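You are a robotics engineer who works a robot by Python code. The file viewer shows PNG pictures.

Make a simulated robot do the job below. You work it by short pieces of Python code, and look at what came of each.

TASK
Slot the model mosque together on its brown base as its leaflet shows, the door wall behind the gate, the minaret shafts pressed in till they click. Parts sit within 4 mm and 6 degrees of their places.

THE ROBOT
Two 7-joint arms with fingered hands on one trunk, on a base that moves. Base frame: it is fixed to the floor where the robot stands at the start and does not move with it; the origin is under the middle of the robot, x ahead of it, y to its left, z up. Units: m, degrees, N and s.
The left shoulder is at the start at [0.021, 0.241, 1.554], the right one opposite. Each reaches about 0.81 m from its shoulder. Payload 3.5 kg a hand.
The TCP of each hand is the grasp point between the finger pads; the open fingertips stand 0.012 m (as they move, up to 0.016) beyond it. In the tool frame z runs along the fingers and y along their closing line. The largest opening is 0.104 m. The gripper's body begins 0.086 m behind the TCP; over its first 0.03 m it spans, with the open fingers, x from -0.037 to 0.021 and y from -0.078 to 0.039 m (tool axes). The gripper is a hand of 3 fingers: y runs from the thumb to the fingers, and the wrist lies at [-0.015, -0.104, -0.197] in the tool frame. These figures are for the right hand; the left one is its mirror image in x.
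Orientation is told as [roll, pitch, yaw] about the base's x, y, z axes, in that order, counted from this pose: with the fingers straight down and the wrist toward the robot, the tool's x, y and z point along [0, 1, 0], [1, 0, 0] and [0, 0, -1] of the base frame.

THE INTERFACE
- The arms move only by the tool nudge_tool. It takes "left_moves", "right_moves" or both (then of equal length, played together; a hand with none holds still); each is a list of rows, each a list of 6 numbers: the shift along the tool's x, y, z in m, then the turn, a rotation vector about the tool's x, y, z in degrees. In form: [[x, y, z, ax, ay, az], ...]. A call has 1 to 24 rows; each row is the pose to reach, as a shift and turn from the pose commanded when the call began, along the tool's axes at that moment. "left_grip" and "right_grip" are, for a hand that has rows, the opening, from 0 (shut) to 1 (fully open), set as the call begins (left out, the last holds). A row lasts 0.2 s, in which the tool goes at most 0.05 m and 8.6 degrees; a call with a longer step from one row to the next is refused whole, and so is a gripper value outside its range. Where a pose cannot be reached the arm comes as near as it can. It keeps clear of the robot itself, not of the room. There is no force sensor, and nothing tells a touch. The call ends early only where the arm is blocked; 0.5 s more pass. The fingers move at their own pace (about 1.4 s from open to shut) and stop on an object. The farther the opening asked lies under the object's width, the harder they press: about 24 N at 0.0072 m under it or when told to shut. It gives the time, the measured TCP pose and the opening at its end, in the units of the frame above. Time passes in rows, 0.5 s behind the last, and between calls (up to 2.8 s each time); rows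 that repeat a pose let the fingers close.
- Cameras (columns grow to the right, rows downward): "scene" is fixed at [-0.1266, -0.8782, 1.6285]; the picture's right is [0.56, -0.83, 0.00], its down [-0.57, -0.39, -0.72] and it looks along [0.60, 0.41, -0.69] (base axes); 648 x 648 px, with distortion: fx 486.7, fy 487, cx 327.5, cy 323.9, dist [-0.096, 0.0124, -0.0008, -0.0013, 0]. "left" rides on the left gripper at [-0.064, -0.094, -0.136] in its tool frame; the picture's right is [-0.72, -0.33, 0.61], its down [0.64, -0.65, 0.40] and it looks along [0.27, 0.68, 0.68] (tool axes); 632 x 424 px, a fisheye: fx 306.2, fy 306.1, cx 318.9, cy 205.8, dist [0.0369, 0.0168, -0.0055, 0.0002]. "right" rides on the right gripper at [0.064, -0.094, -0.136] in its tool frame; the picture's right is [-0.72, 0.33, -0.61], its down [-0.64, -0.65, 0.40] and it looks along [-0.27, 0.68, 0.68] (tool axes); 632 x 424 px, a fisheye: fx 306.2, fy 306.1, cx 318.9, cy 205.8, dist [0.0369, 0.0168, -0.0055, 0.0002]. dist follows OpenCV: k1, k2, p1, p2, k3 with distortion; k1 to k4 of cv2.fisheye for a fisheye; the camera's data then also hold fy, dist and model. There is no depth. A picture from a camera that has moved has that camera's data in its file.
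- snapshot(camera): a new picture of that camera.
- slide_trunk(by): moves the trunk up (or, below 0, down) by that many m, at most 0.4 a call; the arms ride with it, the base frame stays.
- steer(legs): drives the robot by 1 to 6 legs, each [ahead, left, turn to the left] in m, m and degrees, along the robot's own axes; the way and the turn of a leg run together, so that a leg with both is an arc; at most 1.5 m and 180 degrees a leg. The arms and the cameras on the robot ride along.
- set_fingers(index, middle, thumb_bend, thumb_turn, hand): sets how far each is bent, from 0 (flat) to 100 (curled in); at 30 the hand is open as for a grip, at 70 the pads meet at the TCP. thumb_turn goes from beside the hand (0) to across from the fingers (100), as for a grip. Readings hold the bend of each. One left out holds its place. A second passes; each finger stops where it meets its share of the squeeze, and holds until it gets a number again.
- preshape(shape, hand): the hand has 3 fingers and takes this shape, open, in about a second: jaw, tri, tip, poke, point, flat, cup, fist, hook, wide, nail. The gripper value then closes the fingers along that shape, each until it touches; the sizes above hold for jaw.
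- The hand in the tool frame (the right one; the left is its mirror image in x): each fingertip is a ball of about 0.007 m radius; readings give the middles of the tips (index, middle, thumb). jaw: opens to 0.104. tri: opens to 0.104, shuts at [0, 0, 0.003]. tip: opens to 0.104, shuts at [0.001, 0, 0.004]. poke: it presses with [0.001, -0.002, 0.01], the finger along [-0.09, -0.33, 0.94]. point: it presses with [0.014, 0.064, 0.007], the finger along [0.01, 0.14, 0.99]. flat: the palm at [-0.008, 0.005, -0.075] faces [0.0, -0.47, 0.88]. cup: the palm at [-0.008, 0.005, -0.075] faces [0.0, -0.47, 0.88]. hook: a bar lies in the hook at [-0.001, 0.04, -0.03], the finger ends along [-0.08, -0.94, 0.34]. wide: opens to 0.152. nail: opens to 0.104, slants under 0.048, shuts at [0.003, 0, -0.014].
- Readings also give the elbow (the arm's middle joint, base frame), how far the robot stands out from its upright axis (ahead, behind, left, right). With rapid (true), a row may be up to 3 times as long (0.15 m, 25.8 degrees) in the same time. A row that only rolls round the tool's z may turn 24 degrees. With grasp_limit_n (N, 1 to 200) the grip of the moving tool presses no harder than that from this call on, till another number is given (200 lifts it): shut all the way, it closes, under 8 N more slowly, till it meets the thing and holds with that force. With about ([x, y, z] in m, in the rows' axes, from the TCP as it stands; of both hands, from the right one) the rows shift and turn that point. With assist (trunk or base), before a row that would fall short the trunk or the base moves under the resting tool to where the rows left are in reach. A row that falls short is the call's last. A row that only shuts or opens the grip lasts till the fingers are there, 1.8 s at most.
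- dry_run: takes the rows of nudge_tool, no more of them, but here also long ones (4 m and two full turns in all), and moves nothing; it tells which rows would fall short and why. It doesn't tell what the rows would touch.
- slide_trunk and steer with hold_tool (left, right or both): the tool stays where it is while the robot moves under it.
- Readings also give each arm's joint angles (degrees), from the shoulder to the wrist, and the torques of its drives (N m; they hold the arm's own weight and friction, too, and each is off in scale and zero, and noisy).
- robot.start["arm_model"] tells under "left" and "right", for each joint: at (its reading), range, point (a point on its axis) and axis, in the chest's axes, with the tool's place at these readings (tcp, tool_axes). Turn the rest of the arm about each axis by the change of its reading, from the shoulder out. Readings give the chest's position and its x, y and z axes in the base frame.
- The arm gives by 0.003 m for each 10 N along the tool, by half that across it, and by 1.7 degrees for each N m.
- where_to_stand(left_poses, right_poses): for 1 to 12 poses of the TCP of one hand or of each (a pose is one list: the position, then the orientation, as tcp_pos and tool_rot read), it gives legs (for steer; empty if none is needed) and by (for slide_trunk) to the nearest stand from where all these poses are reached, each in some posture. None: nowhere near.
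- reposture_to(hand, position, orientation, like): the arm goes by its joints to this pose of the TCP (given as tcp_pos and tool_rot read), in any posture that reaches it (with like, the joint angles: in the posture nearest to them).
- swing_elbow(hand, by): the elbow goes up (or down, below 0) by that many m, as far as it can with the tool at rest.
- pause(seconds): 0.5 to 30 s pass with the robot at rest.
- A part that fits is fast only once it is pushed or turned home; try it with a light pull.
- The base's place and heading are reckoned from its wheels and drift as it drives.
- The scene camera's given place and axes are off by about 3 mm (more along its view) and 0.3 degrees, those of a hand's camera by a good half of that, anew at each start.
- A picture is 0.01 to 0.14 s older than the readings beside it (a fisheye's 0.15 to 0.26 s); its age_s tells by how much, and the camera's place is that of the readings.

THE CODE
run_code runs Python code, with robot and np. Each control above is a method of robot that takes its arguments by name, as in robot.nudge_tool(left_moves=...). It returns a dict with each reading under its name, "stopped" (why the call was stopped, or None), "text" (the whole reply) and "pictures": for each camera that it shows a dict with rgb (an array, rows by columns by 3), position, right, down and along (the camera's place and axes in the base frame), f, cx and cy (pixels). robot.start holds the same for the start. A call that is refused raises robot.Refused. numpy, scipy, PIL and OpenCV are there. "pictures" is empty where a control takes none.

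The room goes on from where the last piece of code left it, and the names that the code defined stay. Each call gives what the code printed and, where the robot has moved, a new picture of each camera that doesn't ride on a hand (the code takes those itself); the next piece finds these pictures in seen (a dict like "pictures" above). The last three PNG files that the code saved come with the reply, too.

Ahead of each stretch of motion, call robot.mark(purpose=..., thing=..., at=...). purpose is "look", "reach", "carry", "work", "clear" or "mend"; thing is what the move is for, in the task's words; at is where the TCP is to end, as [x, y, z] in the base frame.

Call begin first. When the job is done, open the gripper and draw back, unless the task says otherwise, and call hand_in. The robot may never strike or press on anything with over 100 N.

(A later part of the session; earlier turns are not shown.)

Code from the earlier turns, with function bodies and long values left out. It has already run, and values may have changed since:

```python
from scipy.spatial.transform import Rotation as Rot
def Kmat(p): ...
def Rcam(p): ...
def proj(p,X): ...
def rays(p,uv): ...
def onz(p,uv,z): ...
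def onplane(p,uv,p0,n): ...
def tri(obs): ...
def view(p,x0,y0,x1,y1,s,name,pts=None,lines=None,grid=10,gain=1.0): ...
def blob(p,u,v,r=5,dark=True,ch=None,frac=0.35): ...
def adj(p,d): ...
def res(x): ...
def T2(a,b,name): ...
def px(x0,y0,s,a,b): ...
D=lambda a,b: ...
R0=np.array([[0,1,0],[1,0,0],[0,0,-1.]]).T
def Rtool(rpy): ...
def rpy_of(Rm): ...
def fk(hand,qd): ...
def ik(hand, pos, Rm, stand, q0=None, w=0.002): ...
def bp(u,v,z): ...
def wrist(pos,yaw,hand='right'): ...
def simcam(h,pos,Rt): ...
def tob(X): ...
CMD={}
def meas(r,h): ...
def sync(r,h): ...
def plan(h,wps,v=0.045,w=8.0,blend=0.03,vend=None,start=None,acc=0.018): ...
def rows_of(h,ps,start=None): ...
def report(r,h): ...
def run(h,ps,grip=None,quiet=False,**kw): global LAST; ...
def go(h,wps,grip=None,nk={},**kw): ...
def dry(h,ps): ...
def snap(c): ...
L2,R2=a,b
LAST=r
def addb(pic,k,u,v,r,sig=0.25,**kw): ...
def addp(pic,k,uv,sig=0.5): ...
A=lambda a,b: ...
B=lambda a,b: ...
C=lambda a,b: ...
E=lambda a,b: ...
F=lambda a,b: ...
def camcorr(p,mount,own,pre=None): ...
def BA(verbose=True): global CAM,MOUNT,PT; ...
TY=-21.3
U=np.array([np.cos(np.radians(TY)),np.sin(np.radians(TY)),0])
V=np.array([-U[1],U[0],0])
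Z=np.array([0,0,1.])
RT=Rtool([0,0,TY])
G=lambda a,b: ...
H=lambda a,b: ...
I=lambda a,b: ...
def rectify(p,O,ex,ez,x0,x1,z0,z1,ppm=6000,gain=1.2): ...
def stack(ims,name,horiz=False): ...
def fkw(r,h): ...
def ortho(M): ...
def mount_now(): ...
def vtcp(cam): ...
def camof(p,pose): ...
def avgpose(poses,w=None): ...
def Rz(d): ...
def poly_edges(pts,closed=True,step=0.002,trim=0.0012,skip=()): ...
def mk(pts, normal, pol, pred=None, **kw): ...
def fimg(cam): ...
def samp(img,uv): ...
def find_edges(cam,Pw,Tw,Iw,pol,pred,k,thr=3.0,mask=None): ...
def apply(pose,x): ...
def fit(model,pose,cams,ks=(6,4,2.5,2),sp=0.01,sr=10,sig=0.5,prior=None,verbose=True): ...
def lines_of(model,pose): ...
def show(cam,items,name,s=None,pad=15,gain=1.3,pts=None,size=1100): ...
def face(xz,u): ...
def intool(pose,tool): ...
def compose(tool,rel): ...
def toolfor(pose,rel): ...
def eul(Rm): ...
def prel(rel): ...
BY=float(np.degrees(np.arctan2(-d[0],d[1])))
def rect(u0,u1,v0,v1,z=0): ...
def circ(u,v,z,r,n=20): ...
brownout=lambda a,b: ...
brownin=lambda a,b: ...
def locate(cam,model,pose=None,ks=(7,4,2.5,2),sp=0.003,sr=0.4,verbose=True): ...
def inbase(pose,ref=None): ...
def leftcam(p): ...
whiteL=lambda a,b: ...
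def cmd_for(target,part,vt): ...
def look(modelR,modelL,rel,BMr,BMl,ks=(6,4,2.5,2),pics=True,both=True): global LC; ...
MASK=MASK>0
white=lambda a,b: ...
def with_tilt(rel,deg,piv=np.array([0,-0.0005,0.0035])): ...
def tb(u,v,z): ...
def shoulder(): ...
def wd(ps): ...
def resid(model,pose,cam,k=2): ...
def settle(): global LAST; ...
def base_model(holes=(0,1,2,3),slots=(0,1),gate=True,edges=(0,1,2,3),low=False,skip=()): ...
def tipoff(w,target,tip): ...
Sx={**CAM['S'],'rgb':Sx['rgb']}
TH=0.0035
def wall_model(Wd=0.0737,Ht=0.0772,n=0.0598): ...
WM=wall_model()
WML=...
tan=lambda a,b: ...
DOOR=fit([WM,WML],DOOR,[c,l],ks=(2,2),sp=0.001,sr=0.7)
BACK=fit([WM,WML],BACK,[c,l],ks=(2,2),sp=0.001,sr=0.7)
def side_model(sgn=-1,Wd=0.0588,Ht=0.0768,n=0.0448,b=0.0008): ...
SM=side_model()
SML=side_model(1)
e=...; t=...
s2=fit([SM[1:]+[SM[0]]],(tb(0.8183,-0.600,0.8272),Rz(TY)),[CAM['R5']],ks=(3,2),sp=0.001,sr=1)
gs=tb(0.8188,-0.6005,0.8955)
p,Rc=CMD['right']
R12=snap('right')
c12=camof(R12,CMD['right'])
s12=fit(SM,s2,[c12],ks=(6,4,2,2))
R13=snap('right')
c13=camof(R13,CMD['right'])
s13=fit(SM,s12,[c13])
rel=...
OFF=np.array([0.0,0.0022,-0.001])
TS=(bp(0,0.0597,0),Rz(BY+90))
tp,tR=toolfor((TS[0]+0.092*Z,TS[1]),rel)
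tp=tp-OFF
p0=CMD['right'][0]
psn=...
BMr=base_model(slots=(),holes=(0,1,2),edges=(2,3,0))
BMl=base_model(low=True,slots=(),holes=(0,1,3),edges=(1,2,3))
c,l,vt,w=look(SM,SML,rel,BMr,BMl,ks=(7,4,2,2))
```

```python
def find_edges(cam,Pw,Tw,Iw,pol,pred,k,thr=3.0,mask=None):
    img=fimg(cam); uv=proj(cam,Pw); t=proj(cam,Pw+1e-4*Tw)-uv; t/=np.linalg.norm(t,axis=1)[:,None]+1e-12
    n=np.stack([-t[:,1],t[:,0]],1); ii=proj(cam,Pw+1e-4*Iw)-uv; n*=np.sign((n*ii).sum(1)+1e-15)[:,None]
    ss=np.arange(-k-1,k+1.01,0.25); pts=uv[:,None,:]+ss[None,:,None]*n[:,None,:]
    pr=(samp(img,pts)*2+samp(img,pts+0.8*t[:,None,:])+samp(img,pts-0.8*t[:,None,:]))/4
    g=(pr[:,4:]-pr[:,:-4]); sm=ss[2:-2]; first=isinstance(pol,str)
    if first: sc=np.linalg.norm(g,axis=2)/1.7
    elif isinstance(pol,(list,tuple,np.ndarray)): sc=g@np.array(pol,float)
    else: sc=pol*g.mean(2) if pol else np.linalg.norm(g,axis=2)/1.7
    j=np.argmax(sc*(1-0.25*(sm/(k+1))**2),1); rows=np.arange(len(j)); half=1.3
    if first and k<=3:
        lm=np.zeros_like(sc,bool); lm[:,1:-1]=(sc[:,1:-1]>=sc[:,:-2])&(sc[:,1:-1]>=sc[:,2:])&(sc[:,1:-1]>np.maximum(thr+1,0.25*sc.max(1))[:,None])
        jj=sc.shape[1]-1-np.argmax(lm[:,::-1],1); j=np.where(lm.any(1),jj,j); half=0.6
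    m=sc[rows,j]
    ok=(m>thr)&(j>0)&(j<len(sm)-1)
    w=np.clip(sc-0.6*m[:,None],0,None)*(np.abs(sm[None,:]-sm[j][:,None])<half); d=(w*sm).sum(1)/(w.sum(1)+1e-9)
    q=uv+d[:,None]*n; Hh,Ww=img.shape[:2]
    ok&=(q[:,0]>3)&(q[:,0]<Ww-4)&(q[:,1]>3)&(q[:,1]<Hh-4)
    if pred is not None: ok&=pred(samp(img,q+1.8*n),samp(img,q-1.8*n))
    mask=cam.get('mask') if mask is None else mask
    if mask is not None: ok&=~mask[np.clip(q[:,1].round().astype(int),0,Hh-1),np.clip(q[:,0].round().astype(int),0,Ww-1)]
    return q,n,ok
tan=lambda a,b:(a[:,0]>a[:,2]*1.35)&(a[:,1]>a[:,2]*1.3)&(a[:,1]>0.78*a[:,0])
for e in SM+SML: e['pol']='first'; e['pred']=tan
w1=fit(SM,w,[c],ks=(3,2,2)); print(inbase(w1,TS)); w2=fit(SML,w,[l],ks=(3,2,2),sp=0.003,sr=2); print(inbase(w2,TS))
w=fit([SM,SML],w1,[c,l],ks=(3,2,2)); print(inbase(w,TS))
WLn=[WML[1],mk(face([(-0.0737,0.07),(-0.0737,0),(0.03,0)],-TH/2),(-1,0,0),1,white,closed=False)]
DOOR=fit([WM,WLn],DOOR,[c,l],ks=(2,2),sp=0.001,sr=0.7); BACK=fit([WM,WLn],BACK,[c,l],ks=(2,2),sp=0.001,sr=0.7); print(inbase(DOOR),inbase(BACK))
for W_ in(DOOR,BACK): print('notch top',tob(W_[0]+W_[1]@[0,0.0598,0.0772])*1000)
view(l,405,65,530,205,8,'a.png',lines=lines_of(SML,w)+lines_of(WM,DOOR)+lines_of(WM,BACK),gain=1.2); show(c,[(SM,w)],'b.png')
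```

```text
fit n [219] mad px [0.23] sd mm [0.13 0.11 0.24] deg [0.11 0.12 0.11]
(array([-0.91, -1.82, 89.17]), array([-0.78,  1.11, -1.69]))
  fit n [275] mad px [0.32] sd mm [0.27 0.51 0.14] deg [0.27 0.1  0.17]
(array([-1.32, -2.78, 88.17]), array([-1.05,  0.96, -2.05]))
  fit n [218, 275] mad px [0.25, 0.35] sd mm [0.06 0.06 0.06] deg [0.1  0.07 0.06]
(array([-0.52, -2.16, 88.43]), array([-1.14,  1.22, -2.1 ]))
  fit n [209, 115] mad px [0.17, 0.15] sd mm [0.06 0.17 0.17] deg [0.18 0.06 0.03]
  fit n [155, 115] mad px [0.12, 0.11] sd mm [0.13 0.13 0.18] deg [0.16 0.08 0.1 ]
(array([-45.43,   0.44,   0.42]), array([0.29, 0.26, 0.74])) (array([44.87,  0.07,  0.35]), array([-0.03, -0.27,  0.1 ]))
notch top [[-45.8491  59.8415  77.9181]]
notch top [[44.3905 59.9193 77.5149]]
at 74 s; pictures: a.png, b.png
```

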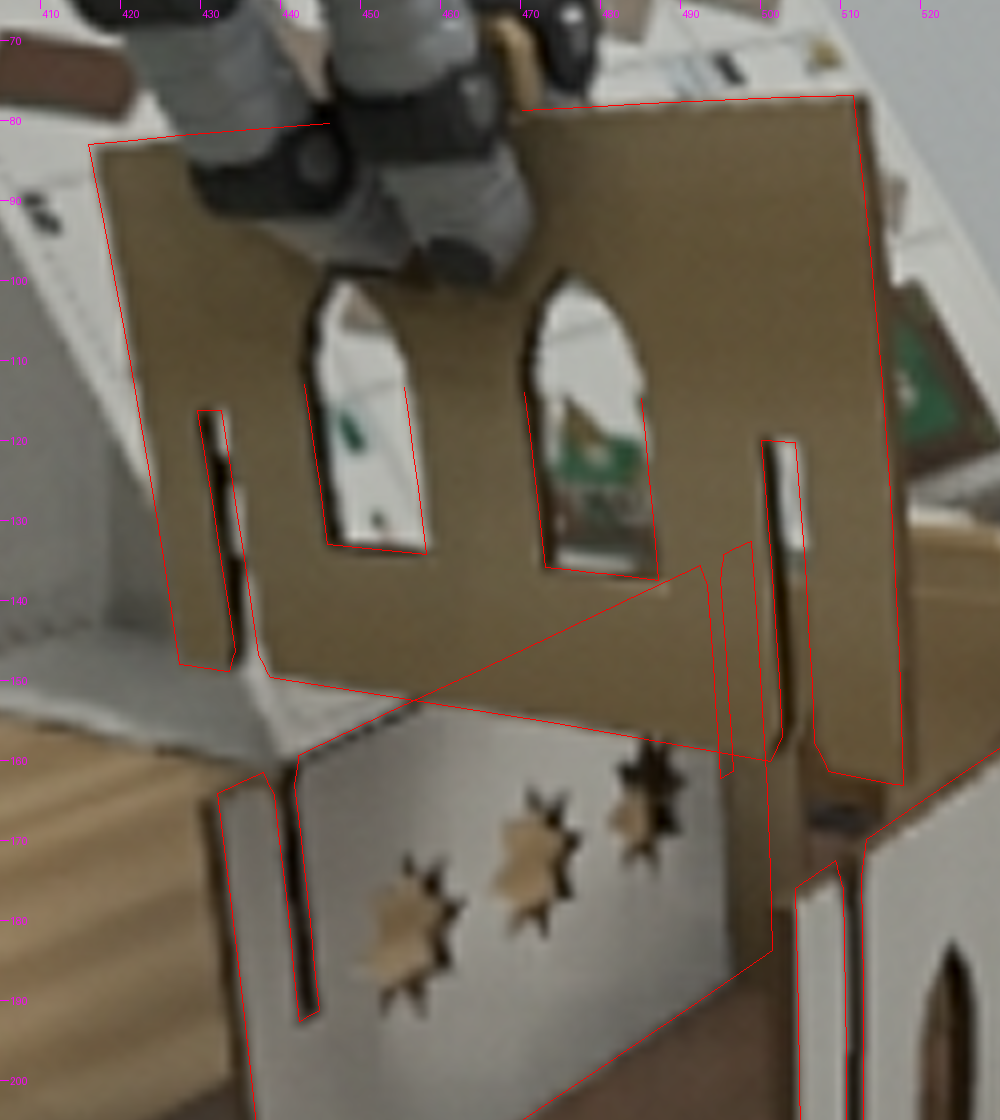

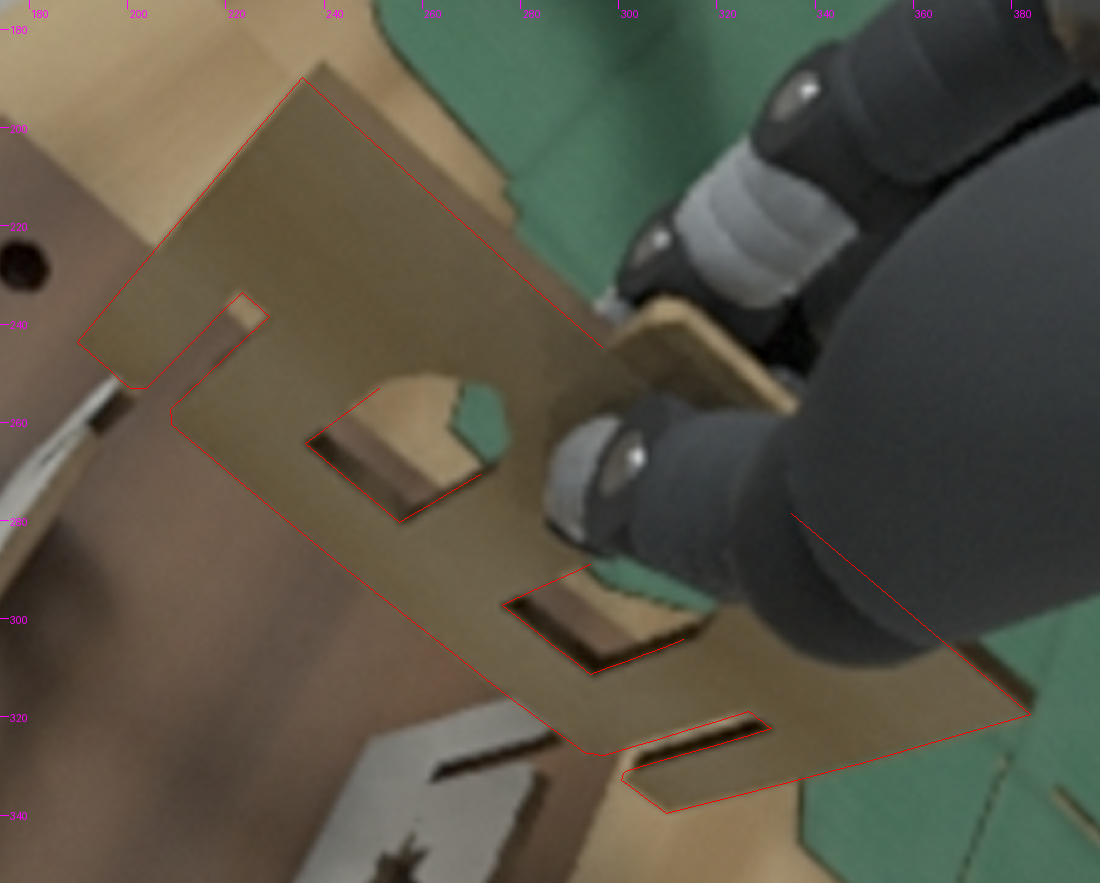

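```python
TS=(bp(-0.0005,0.0599,0),Rz(BY+90))
OFF=vt[0]-CMD['right'][0]; rel=intool(w,vt)
t=cmd_for((TS[0]+0.080*Z,TS[1]),w,vt)
robot.mark(purpose='work',thing='second side wall into the notches',at=[float(x) for x in t[0]-0.080*Z])
r=go('right',[(t[0]+0.002*Z,t[1],0.004),(t[0]-0.008*Z,t[1],0.004),(t[0]-0.034*Z,t[1],0.01)],v=0.01,w=2.5,vend=0.003,blend=0.002); settle()
c,l,vt,w=look(SM,SML,rel,BMr,BMl,ks=(3,2,2))
print('side wall vs target',inbase(w,TS))
```

```text
t=75.8 right stop=None cmd=[ 0.5735 -0.125   0.9611] rpy=[ 1.  -4.5 81. ] err(mm)=[-2.3 -0.1 -2.2] rot err=[-0.2  0.   0.3] w=0.0009 q=[70.6, 27.6, -87.8, 88.0, 82.8, -41.2, -18.0] elbow=[0.4508, -0.4906, 1.1993]
t=76.3 right stop=None cmd=[ 0.5735 -0.125   0.9611] rpy=[ 1.  -4.5 81. ] err(mm)=[-2.4 -0.3 -2.2] rot err=[-0.2  0.   0.3] w=0.0009 q=[70.6, 27.6, -87.8, 88.1, 82.8, -41.2, -17.9] elbow=[0.4508, -0.4906, 1.1993]
  fit n [97] mad px [0.1] sd mm [0.1  0.21 0.6 ] deg [0.24 0.26 0.06]
   model seen off by [-0.48  0.55 -2.03] [ 0.55 -0.06 -0.24]
  fit n [165] mad px [0.13] sd mm [0.17 0.39 0.22] deg [0.08 0.07 0.06]
   model seen off by [-0.06  0.16 -0.05] [ 0.04  0.05 -0.03]
tool err [ 0.55  2.88 -1.05] [-0.55  0.06  0.24]
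  fit n [226] mad px [0.26] sd mm [0.1  0.1  0.22] deg [0.12 0.11 0.14]
part (right cam) (array([-0.11, 58.54, 51.23]), array([ 0.84,  1.88, 86.53]))
  fit n [228, 234] mad px [0.3, 0.34] sd mm [0.06 0.07 0.07] deg [0.13 0.09 0.07]
part (both) (array([ 0.07, 60.54, 47.57]), array([ 0.6 , -0.56, 86.32]))
  in hand: pos(mm; u,v,z) [ -4.49  -1.25 -67.29] rot [-0.86  3.21 -7.5 ]
side wall vs target (array([ 0.64, -0.57, 47.57]), array([ 0.6 , -0.56, -3.68]))
at 76 s; pictures: scene, a.png, b.png
```

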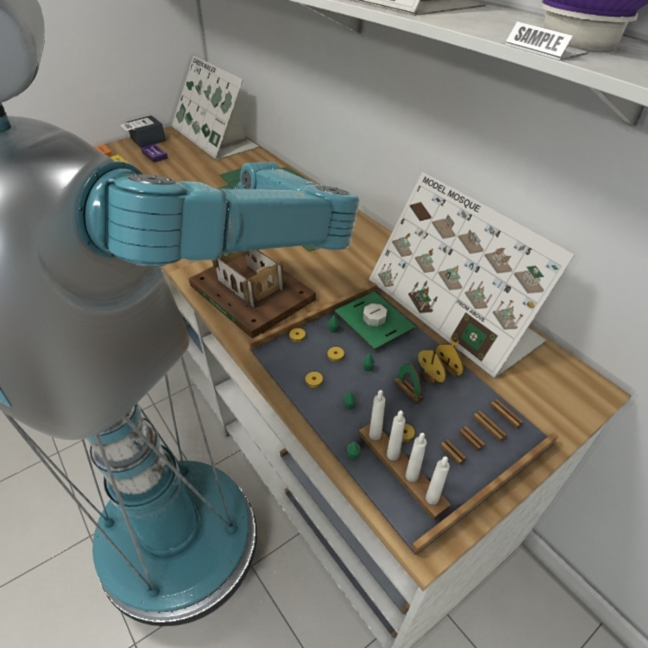

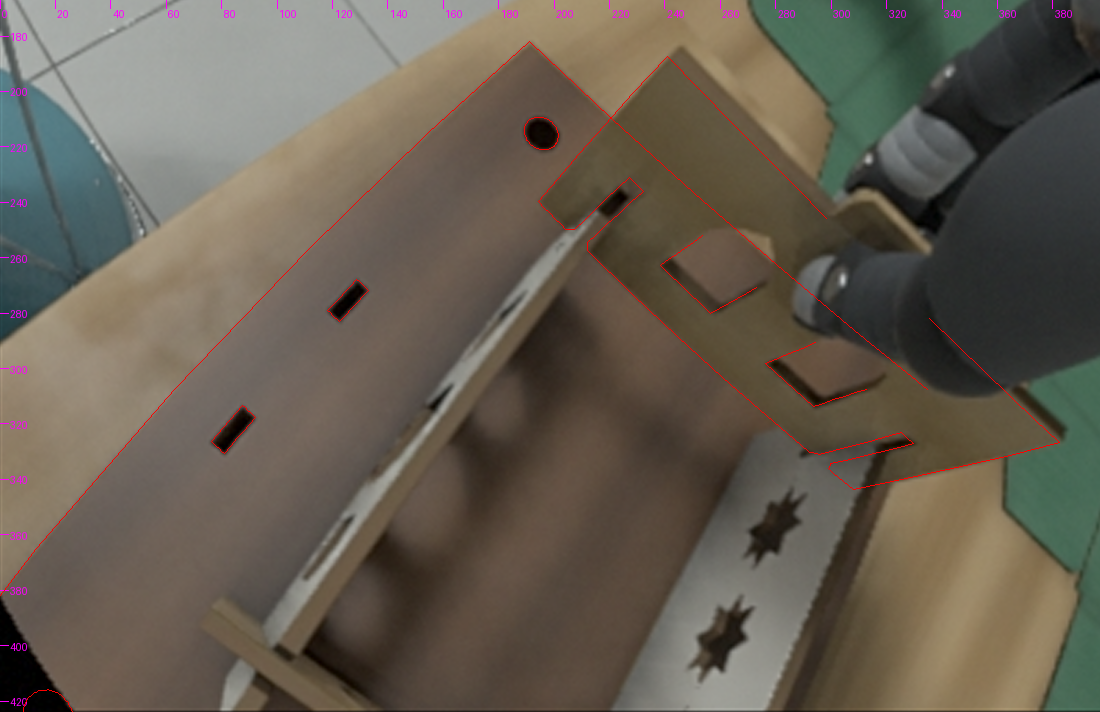

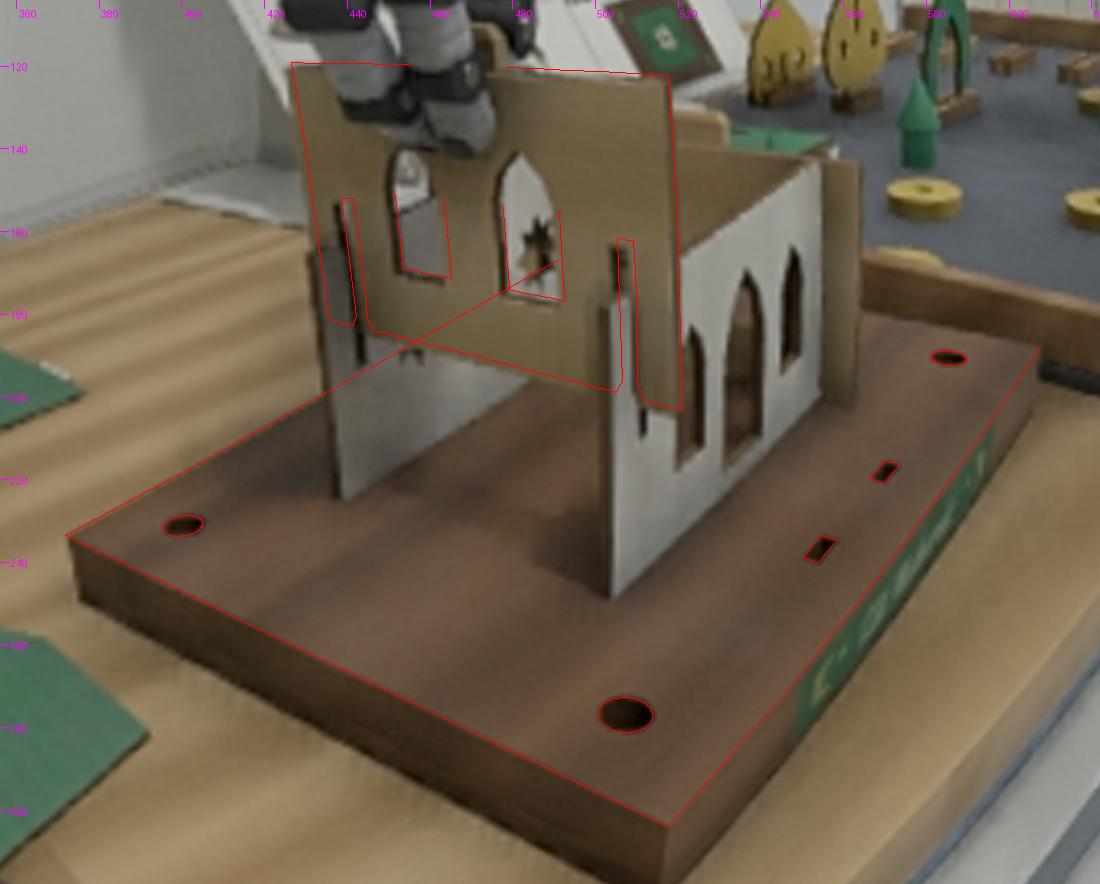

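```python
w2=fit(SML,w,[l],ks=(3,3,3,2,2),sp=0.005,sr=4); print(inbase(w2,TS))
w1=fit(SM,w2,[c],ks=(3,3,2,2),sp=0.003,sr=2); print(inbase(w1,TS))
w=fit([SM,SML],w2,[c,l],ks=(3,3,2,2)); print(inbase(w,TS)); prel(intool(w,vt))
print(LAST['right_fingertips'],LAST['right_bend'])
view(l,415,105,535,215,9,'a.png',lines=lines_of(SML,w),gain=1.2); show(c,[(SM,w)],'b.png',gain=1.5)
```

```text
fit n [234] mad px [0.29] sd mm [0.37 0.67 0.29] deg [0.3  0.13 0.2 ]
(array([ 2.06,  0.66, 48.07]), array([ 0.5 , -0.23, -4.03]))
  fit n [219] mad px [0.22] sd mm [0.1 0.1 0.2] deg [0.12 0.11 0.12]
(array([ 0.12, -0.56, 48.53]), array([ 0.69, -0.1 , -3.48]))
  fit n [218, 234] mad px [0.26, 0.37] sd mm [0.06 0.07 0.07] deg [0.12 0.09 0.07]
(array([ 0.63, -0.66, 47.59]), array([ 0.48, -0.44, -3.66]))
  in hand: pos(mm; u,v,z) [ -4.51  -1.33 -67.27] rot [-0.98  3.33 -7.49]
[[0.0032, 0.0072, 0.0031], [-0.0103, 0.0052, 0.0038], [0.0002, -0.0058, 0.0017]] [70.0, 71.0, 70.0, 100.0]
at 76 s; pictures: a.png, b.png
```

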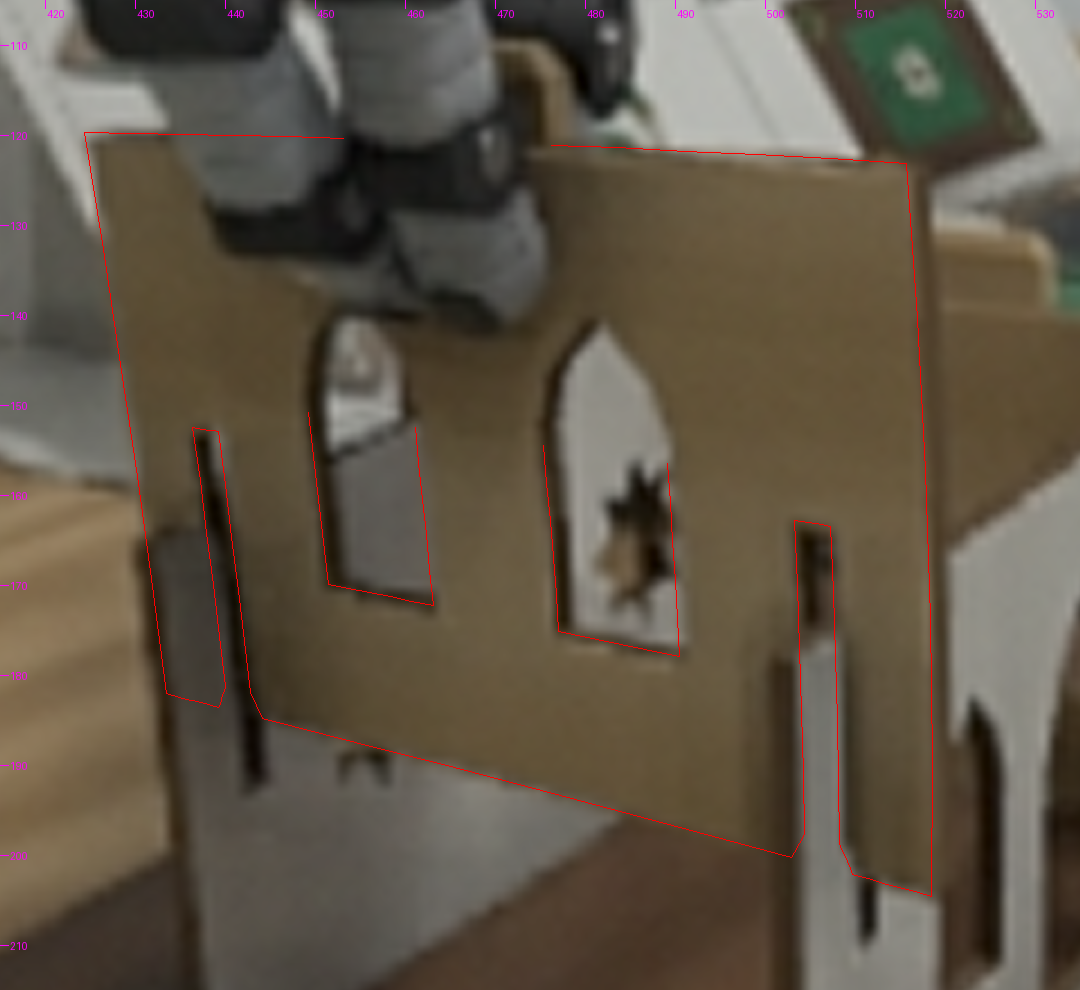

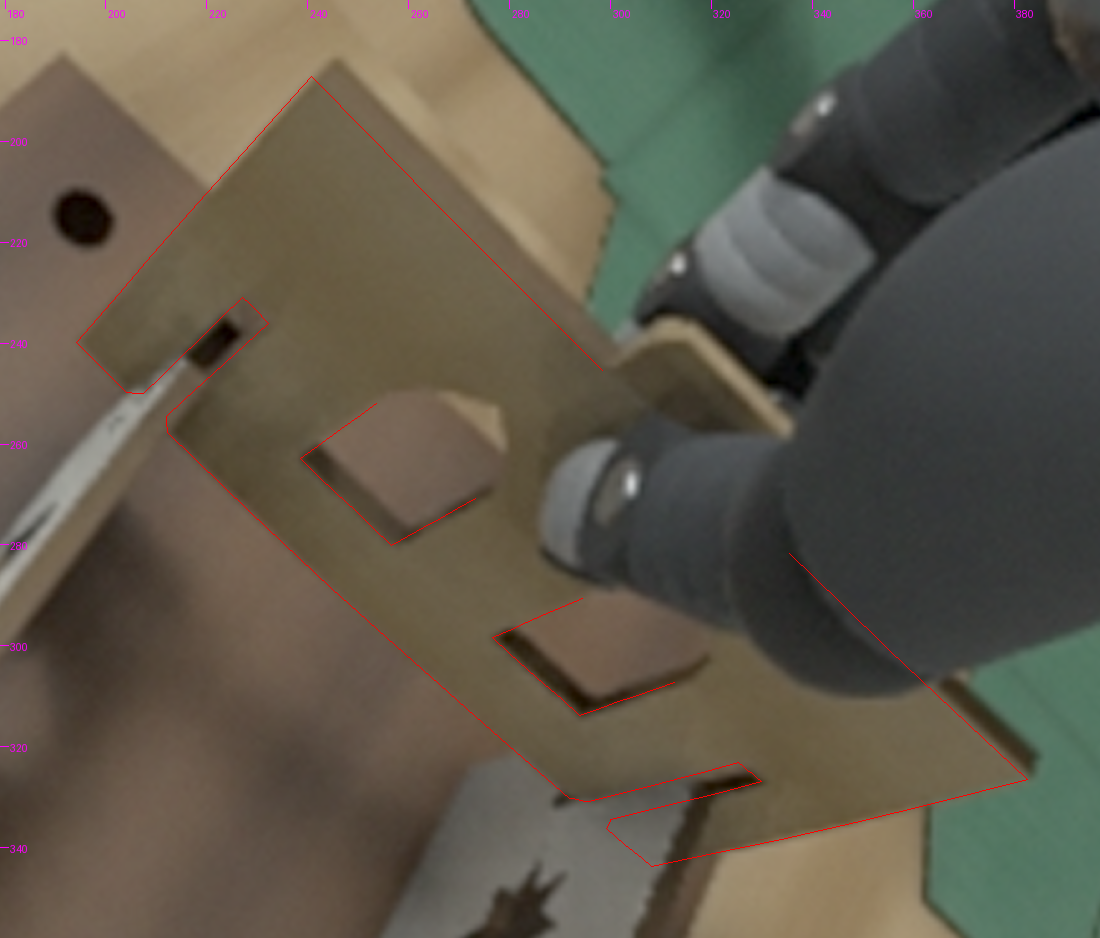

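```python
OFF=vt[0]-CMD['right'][0]; rel=intool(w,vt)
t=cmd_for((TS[0]+0.0435*Z,TS[1]),w,vt)
r=go('right',[t],v=0.004,w=2,vend=0.002); settle()
c,l,vt,w=look(SM,SML,rel,BMr,BMl,ks=(3,3,2),pics=False); e=inbase(w,TS); print(e)
if abs(e[0][0])+abs(e[1][2])*0.8<1.6 and abs(e[0][1])<1.3:
    OFF=vt[0]-CMD['right'][0]; rel=intool(w,vt)
    t=cmd_for((TS[0]+0.041*Z,TS[1]),w,vt)
    r=go('right',[(t[0],t[1],0.003),(t[0]-0.013*Z,t[1],0.004)],v=0.005,w=2,vend=0.003,blend=0.001); settle()
    c,l,vt,w=look(SM,SML,rel,BMr,BMl,ks=(3,3,2)); e=inbase(w,TS); print(e)
```

```text
t=77.1 right stop=None cmd=[ 0.5723 -0.1248  0.9571] rpy=[ 0.6 -4.  84.7] err(mm)=[-1.5 -0.5 -1.2] rot err=[-0.1 -0.1  0.1] w=0.0009 q=[70.1, 26.8, -87.3, 86.1, 86.3, -42.5, -24.6] elbow=[0.4519, -0.4889, 1.1985]
t=77.6 right stop=None cmd=[ 0.5723 -0.1248  0.9571] rpy=[ 0.6 -4.  84.7] err(mm)=[-1.8  0.  -0.9] rot err=[-0.1 -0.1  0.1] w=0.0009 q=[70.1, 26.8, -87.3, 86.1, 86.3, -42.5, -24.5] elbow=[0.4519, -0.4889, 1.1985]
  fit n [97] mad px [0.11] sd mm [0.1  0.18 0.57] deg [0.22 0.31 0.06]
   model seen off by [ 0.19  0.33 -0.21] [ 0.32 -0.06 -0.08]
  fit n [162] mad px [0.12] sd mm [0.17 0.39 0.22] deg [0.08 0.07 0.06]
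   model seen off by [-0.02 -0.07  0.06] [-0.  0. -0.]
tool err [ 0.4   3.19 -1.18] [-0.32  0.06  0.08]
  fit n [222] mad px [0.25] sd mm [0.11 0.11 0.22] deg [0.11 0.12 0.13]
part (right cam) (array([-0.77, 59.91, 44.29]), array([ 0.32,  0.08, 90.46]))
  fit n [224, 230] mad px [0.26, 0.38] sd mm [0.06 0.07 0.07] deg [0.1  0.08 0.07]
part (both) (array([-0.72, 60.27, 43.54]), array([ 0.15,  0.03, 90.12]))
  in hand: pos(mm; u,v,z) [ -4.66  -1.41 -67.09] rot [-0.89  3.59 -7.22]
(array([ 0.37,  0.22, 43.54]), array([0.15, 0.03, 0.12]))
t=79.0 right stop=None cmd=[ 0.5723 -0.1252  0.9415] rpy=[ 0.4 -4.  84.6] err(mm)=[-2.4 -0.8 -2. ] rot err=[-0.1  0.2  0.2] w=0.0009 q=[68.4, 26.0, -87.5, 84.2, 86.0, -41.3, -26.2] elbow=[0.4472, -0.4868, 1.1922]
t=79.5 right stop=None cmd=[ 0.5723 -0.1252  0.9415] rpy=[ 0.4 -4.  84.6] err(mm)=[-2.2 -0.8 -1.8] rot err=[-0.1  0.2  0.1] w=0.0008 q=[68.4, 26.1, -87.5, 84.2, 86.0, -41.3, -26.2] elbow=[0.4486, -0.4855, 1.1884]
  fit n [91] mad px [0.12] sd mm [0.14 0.32 0.71] deg [0.3  0.37 0.07]
   model seen off by [ 0.23  2.03 -3.07] [ 0.72  0.02 -0.25]
  fit n [166] mad px [0.11] sd mm [0.17 0.39 0.22] deg [0.08 0.07 0.06]
   model seen off by [ 0.02  0.04 -0.06] [ 0.01  0.01 -0.01]
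tool err [-0.11  2.43  1.17] [-0.72 -0.02  0.25]
  fit n [193] mad px [0.25] sd mm [0.12 0.14 0.23] deg [0.11 0.13 0.15]
part (right cam) (array([ 0.22, 58.07, 31.01]), array([-0.39,  0.97, 91.39]))
  fit n [186, 200] mad px [0.32, 0.61] sd mm [0.07 0.1  0.09] deg [0.13 0.1  0.09]
part (both) (array([ 0.2 , 59.35, 27.74]), array([-0.4 ,  1.27, 90.09]))
  in hand: pos(mm; u,v,z) [ -4.2   -2.36 -69.73] rot [-1.13  4.49 -7.31]
(array([-0.55, -0.7 , 27.74]), array([-0.4 ,  1.27,  0.09]))
at 79 s; pictures: scene, a.png, b.png
```

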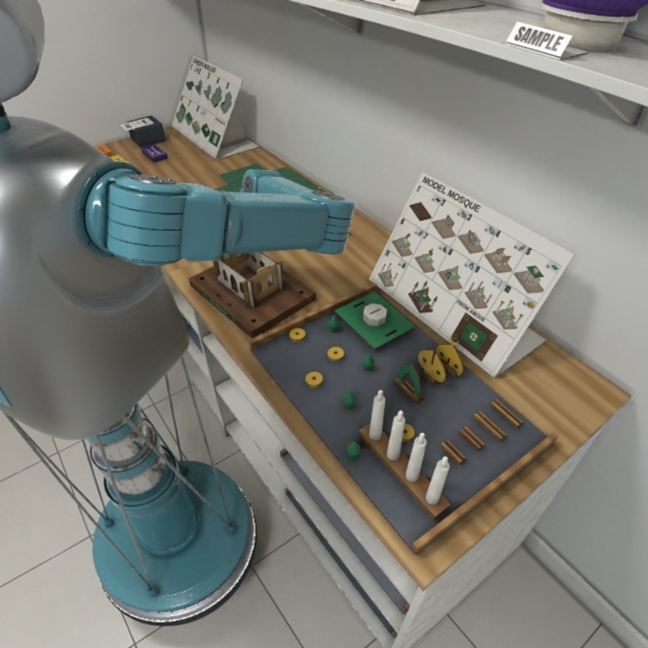

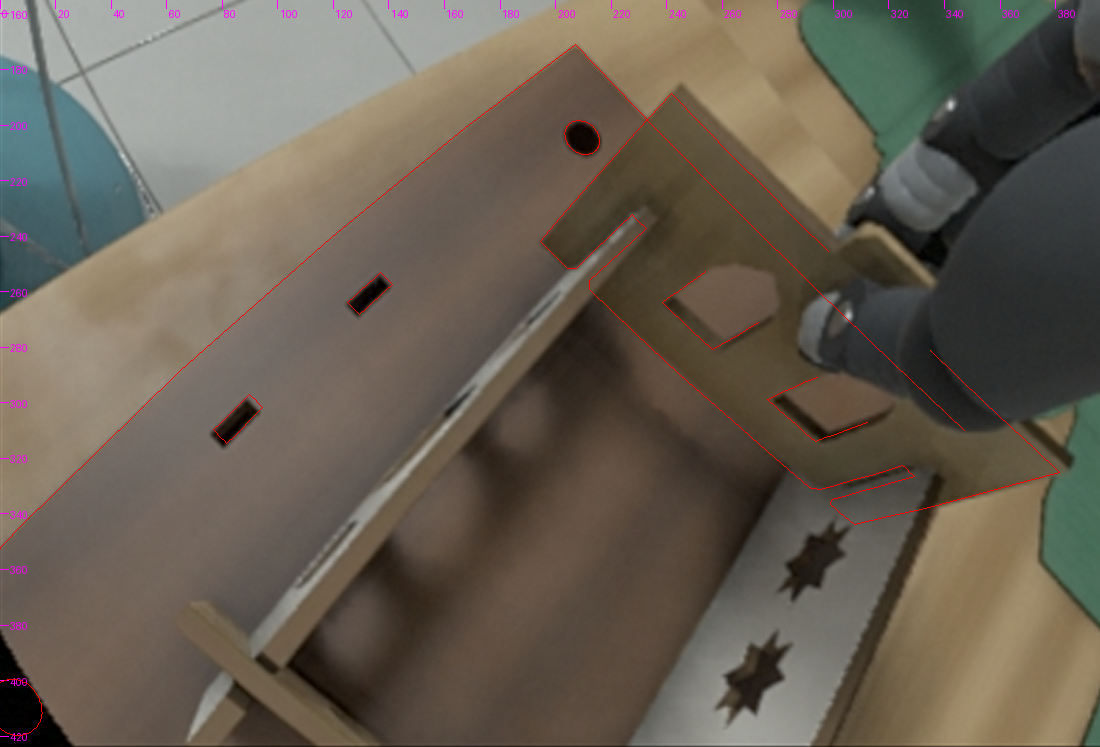

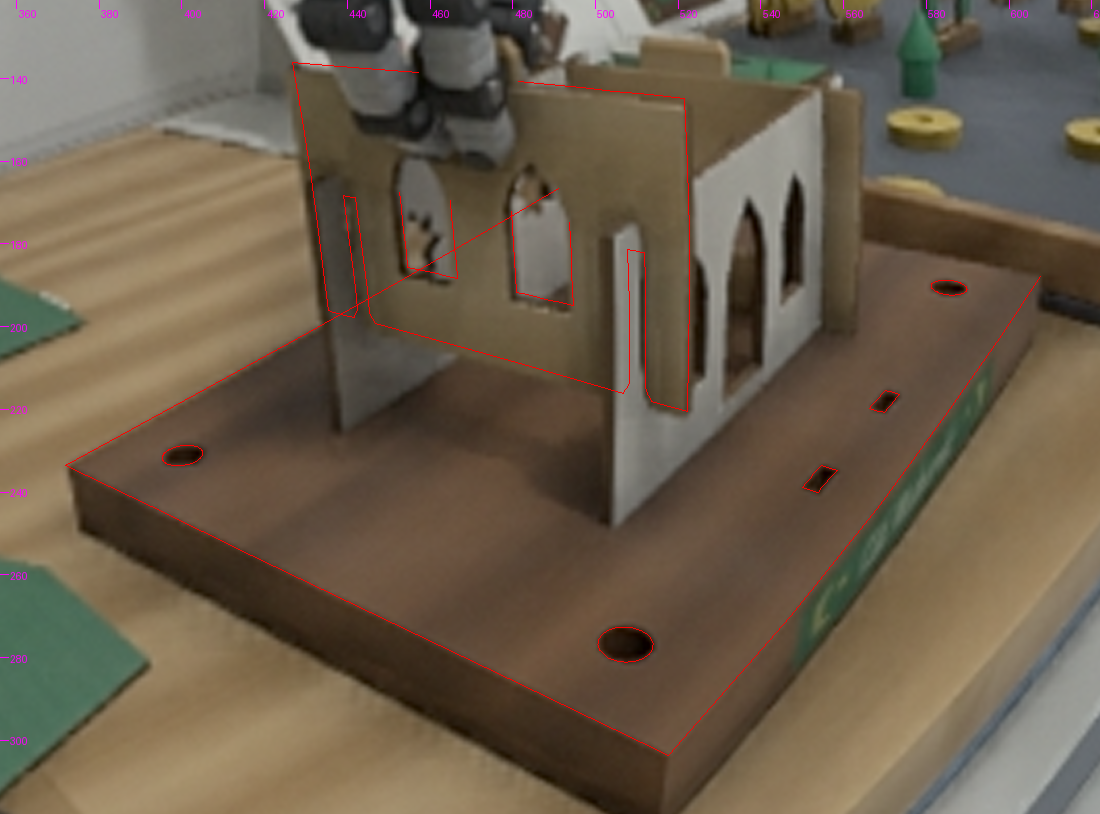

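```python
p,Rc=CMD['right']
r=go('right',[(p-0.0282*Z,Rc)],v=0.008,vend=0.003); settle()
Lp=snap('left'); l=locate(leftcam(Lp),BMl,ks=(3,2,2)); LC=l
w=fit(SML,TS,[l],ks=(3,3,2,2),sp=np.array([0.0007,0.0007,0.005]),sr=1.5); print(inbase(w,TS))
view(l,415,115,575,255,7,'a.png',lines=lines_of(SML,w)[:0],gain=1.2)
```

```text
t=80.7 right stop=None cmd=[ 0.5723 -0.1252  0.9133] rpy=[ 0.4 -4.  84.6] err(mm)=[-0.9 -0.3 -1.5] rot err=[-0.1  0.3  0.2] w=0.0009 q=[65.3, 24.7, -87.5, 80.3, 86.3, -39.4, -30.1] elbow=[0.4437, -0.4801, 1.1761]
t=81.2 right stop=None cmd=[ 0.5723 -0.1252  0.9133] rpy=[ 0.4 -4.  84.6] err(mm)=[-0.5  0.4 -1.9] rot err=[-0.2  0.1 -0. ] w=0.0002 q=[65.3, 24.7, -87.6, 80.4, 86.0, -39.3, -29.7] elbow=[0.4437, -0.4801, 1.1761]
  fit n [164] mad px [0.12] sd mm [0.17 0.39 0.22] deg [0.08 0.07 0.07]
   model seen off by [-0.27 -0.05  0.12] [ 0.03 -0.   -0.01]
  fit n [182] mad px [0.29] sd mm [0.28 0.58 0.37] deg [0.31 0.18 0.22]
(array([-0.82,  1.06, -0.66]), array([-0.94,  1.73,  0.84]))
at 81 s; pictures: scene, a.png
```

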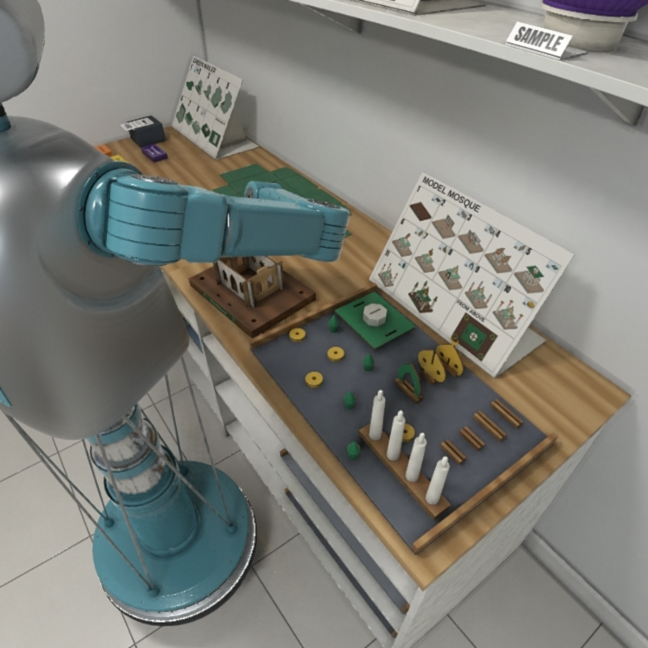

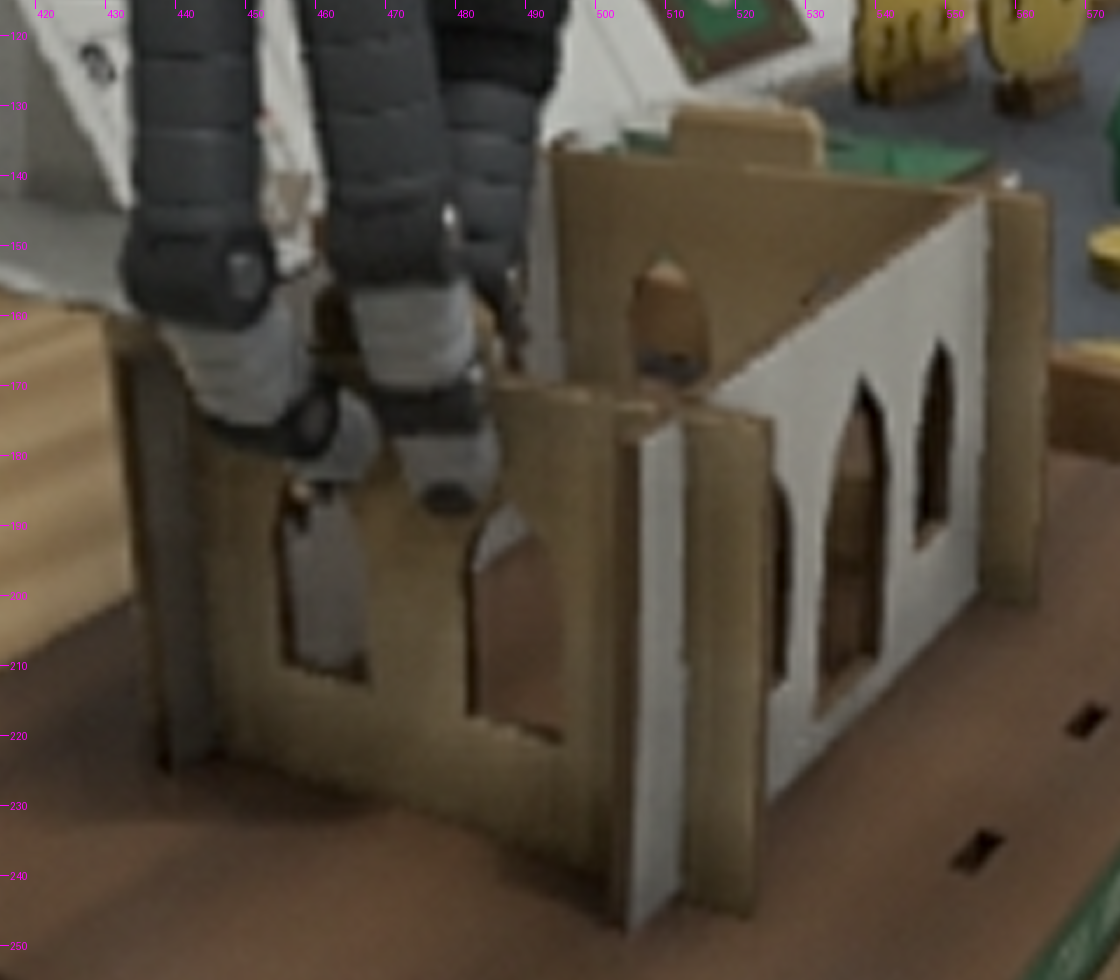

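```python
Or=(PT['roofL']+PT['roofR'])/2; print(Or,Or@U,Or@V)
stack([rectify(CAM['R4'],Or,-V,U,-0.09,0.09,-0.07,0.07,ppm=3400),rectify(Sx,Or,-V,U,-0.09,0.09,-0.07,0.07,ppm=3400)],'a.png',True)
Od=Or+0.0221*Z
stack([rectify(CAM['R4'],Od,-V,U,-0.035,0.035,-0.035,0.035,ppm=8000),rectify(Sx,Od,-V,U,-0.035,0.035,-0.035,0.035,ppm=8000)],'b.png',True)
view(L2,460,0,632,80,7,'c.png',gain=1.3)
```

```text
[ 0.6277 -0.5034  0.8457] 0.7677237459805104 -0.24097077657174928
at 81 s; pictures: a.png, b.png, c.png
```

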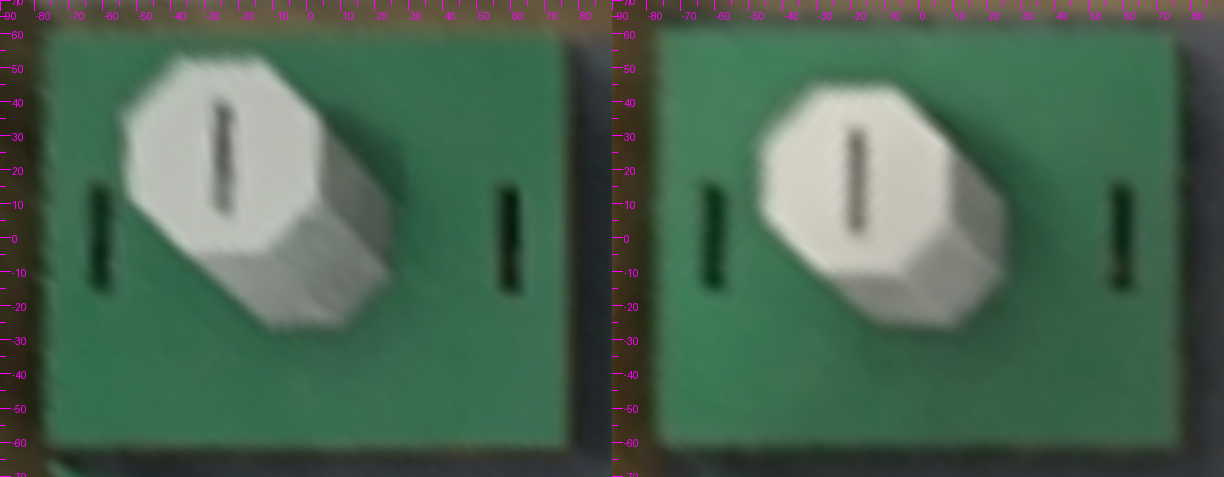

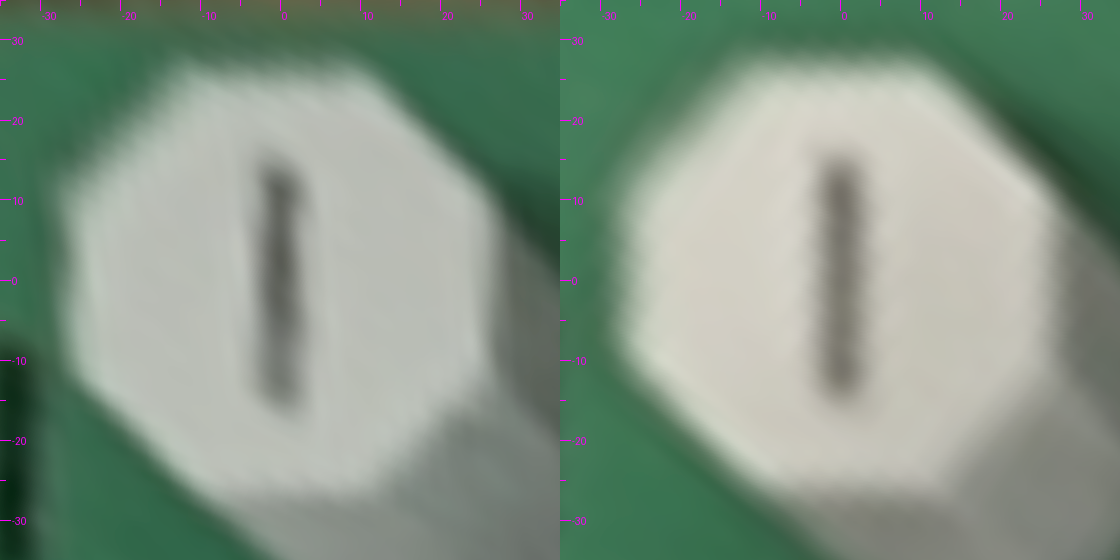

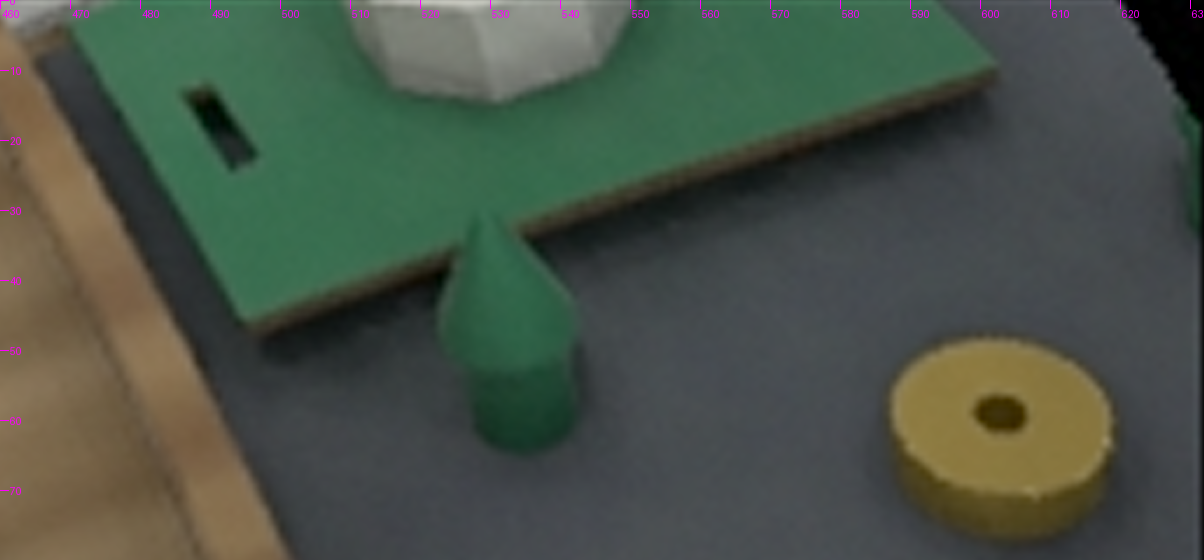

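```python
SIDEL=w
green=lambda a,b:(a[:,1]>a[:,0]*1.3)&(a[:,1]>a[:,2]*1.08)
greenout=lambda a,b:(b[:,1]>b[:,0]*1.3)&(b[:,1]>b[:,2]*1.08)
GRN=(-0.8,1.2,-0.4)
def octa(a,z): 
    s_=a*np.tan(np.pi/8); return [(a,-s_,z),(a,s_,z),(s_,a,z),(-s_,a,z),(-a,s_,z),(-a,-s_,z),(-s_,-a,z),(s_,-a,z)]
def roof_model(HU=0.0605,HV=0.0765,drum=True,slots=True,dslot=False):
    M=[mk(rect(-HU,HU,-HV,HV),(0,0,1),GRN,green,step=0.003)]
    if slots:
        for v in(-0.06,0.06): M.append(mk(rect(-0.0158,0.0158,v-0.003,v+0.003),(0,0,1),tuple(-np.array(GRN)),greenout))
    if drum: M.append(mk(octa(0.0262,0.0221),(0,0,1),1,white))
    if dslot: M.append(mk(rect(-0.0153,0.0153,-0.00225,0.00225,0.0221),(0,0,1),-1,lambda a,b:white(b,a)))
    return M
RM=roof_model()
rf=fit(RM,(Or,Rz(TY)),[CAM['R4'],Sx],ks=(2,2),sp=0.001,sr=1); print(rf[0],eul(rf[1]))
gr=rf[0]+0.0025*V+0.0158*Z+0.0005*U
robot.mark(purpose='clear',thing='second side wall',at=[float(x) for x in CMD['right'][0]+0.07*Z])
r=run('right',[CMD['right']],grip=0.68)
robot.mark(purpose='reach',thing='roof',at=[float(x) for x in gr])
p,Rc=CMD['right']
psn=plan('right',[(p+0.03*Z,Rc,0.02),(p+0.075*Z,Rc),(gr+0.12*Z,RT),(gr+0.04*Z,RT,0.025),(gr,RT,0.012)],blend=0.05)
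print(len(psn),wd(psn)); dry('right',psn)
r=run('right',psn); settle()
R14=snap('right'); c14=camof(R14,CMD['right']); c14['mask']=MASK
r14=fit(RM,rf,[c14],ks=(6,4,2,2)); print((r14[0]-rf[0])*1000,eul(r14[1])); prel(intool(r14,CMD['right']))
view(R14,0,0,632,424,2,'a.png',gain=1.2,grid=20,lines=lines_of(RM,r14)[:0]); show(c14,[(RM,r14)],'b.png')
Lp=snap('left'); view(Lp,415,60,615,260,5.5,'c.png',gain=1.2)
```

```text
fit n [326, 328] mad px [0.16, 0.19] sd mm [0.39 0.19 0.33] deg [0.09 0.1  0.12]
[ 0.629  -0.5027  0.8448] [ -0.0008  -0.4716 -21.5403]
t=83.0 right stop=None cmd=[ 0.5723 -0.1252  0.9133] rpy=[ 0.4 -4.  84.6] err(mm)=[-1.1 -0.8 -0.7] rot err=[-0.2  0.3  0.2] w=0.0692 q=[65.3, 24.7, -87.5, 80.4, 86.3, -39.5, -30.1] elbow=[0.4437, -0.4801, 1.1761]
21 [0.47 0.46 0.44 0.42 0.41 0.39 0.38 0.37 0.36 0.36 0.36 0.36 0.36 0.36 0.37 0.39 0.4  0.41 0.42 0.43 0.43]
every row is in reach
right fingertips at the last pose, as now bent (base frame): [[0.671, -0.51, 0.856], [0.665, -0.526, 0.856], [0.589, -0.485, 0.857]]
t=87.6 right stop=None cmd=[ 0.6304 -0.5005  0.8606] rpy=[  0.    0.  -21.3] err(mm)=[-1.4 -0.5 -1.1] rot err=[-0.1  0.1  0.1] w=0.0692 q=[50.0, 60.0, -81.0, 95.4, 22.6, -56.9, 90.2] elbow=[0.3454, -0.6411, 1.1917]
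t=88.1 right stop=None cmd=[ 0.6304 -0.5005  0.8606] rpy=[  0.    0.  -21.3] err(mm)=[-1.4 -0.5 -0.8] rot err=[-0.1  0.1  0.1] w=0.0692 q=[50.0, 60.0, -81.0, 95.4, 22.5, -56.9, 90.2] elbow=[0.3454, -0.6411, 1.1917]
  fit n [200] mad px [0.16] sd mm [0.05 0.05 0.09] deg [0.11 0.08 0.05]
[1.3092 0.0413 1.3114] [  0.6493  -0.5742 -21.4464]
  in hand: pos(mm; u,v,z) [  0.7   -1.99 -14.49] rot [ 0.65 -0.57 -0.15]
at 88 s; pictures: scene, a.png, b.png, c.png
```

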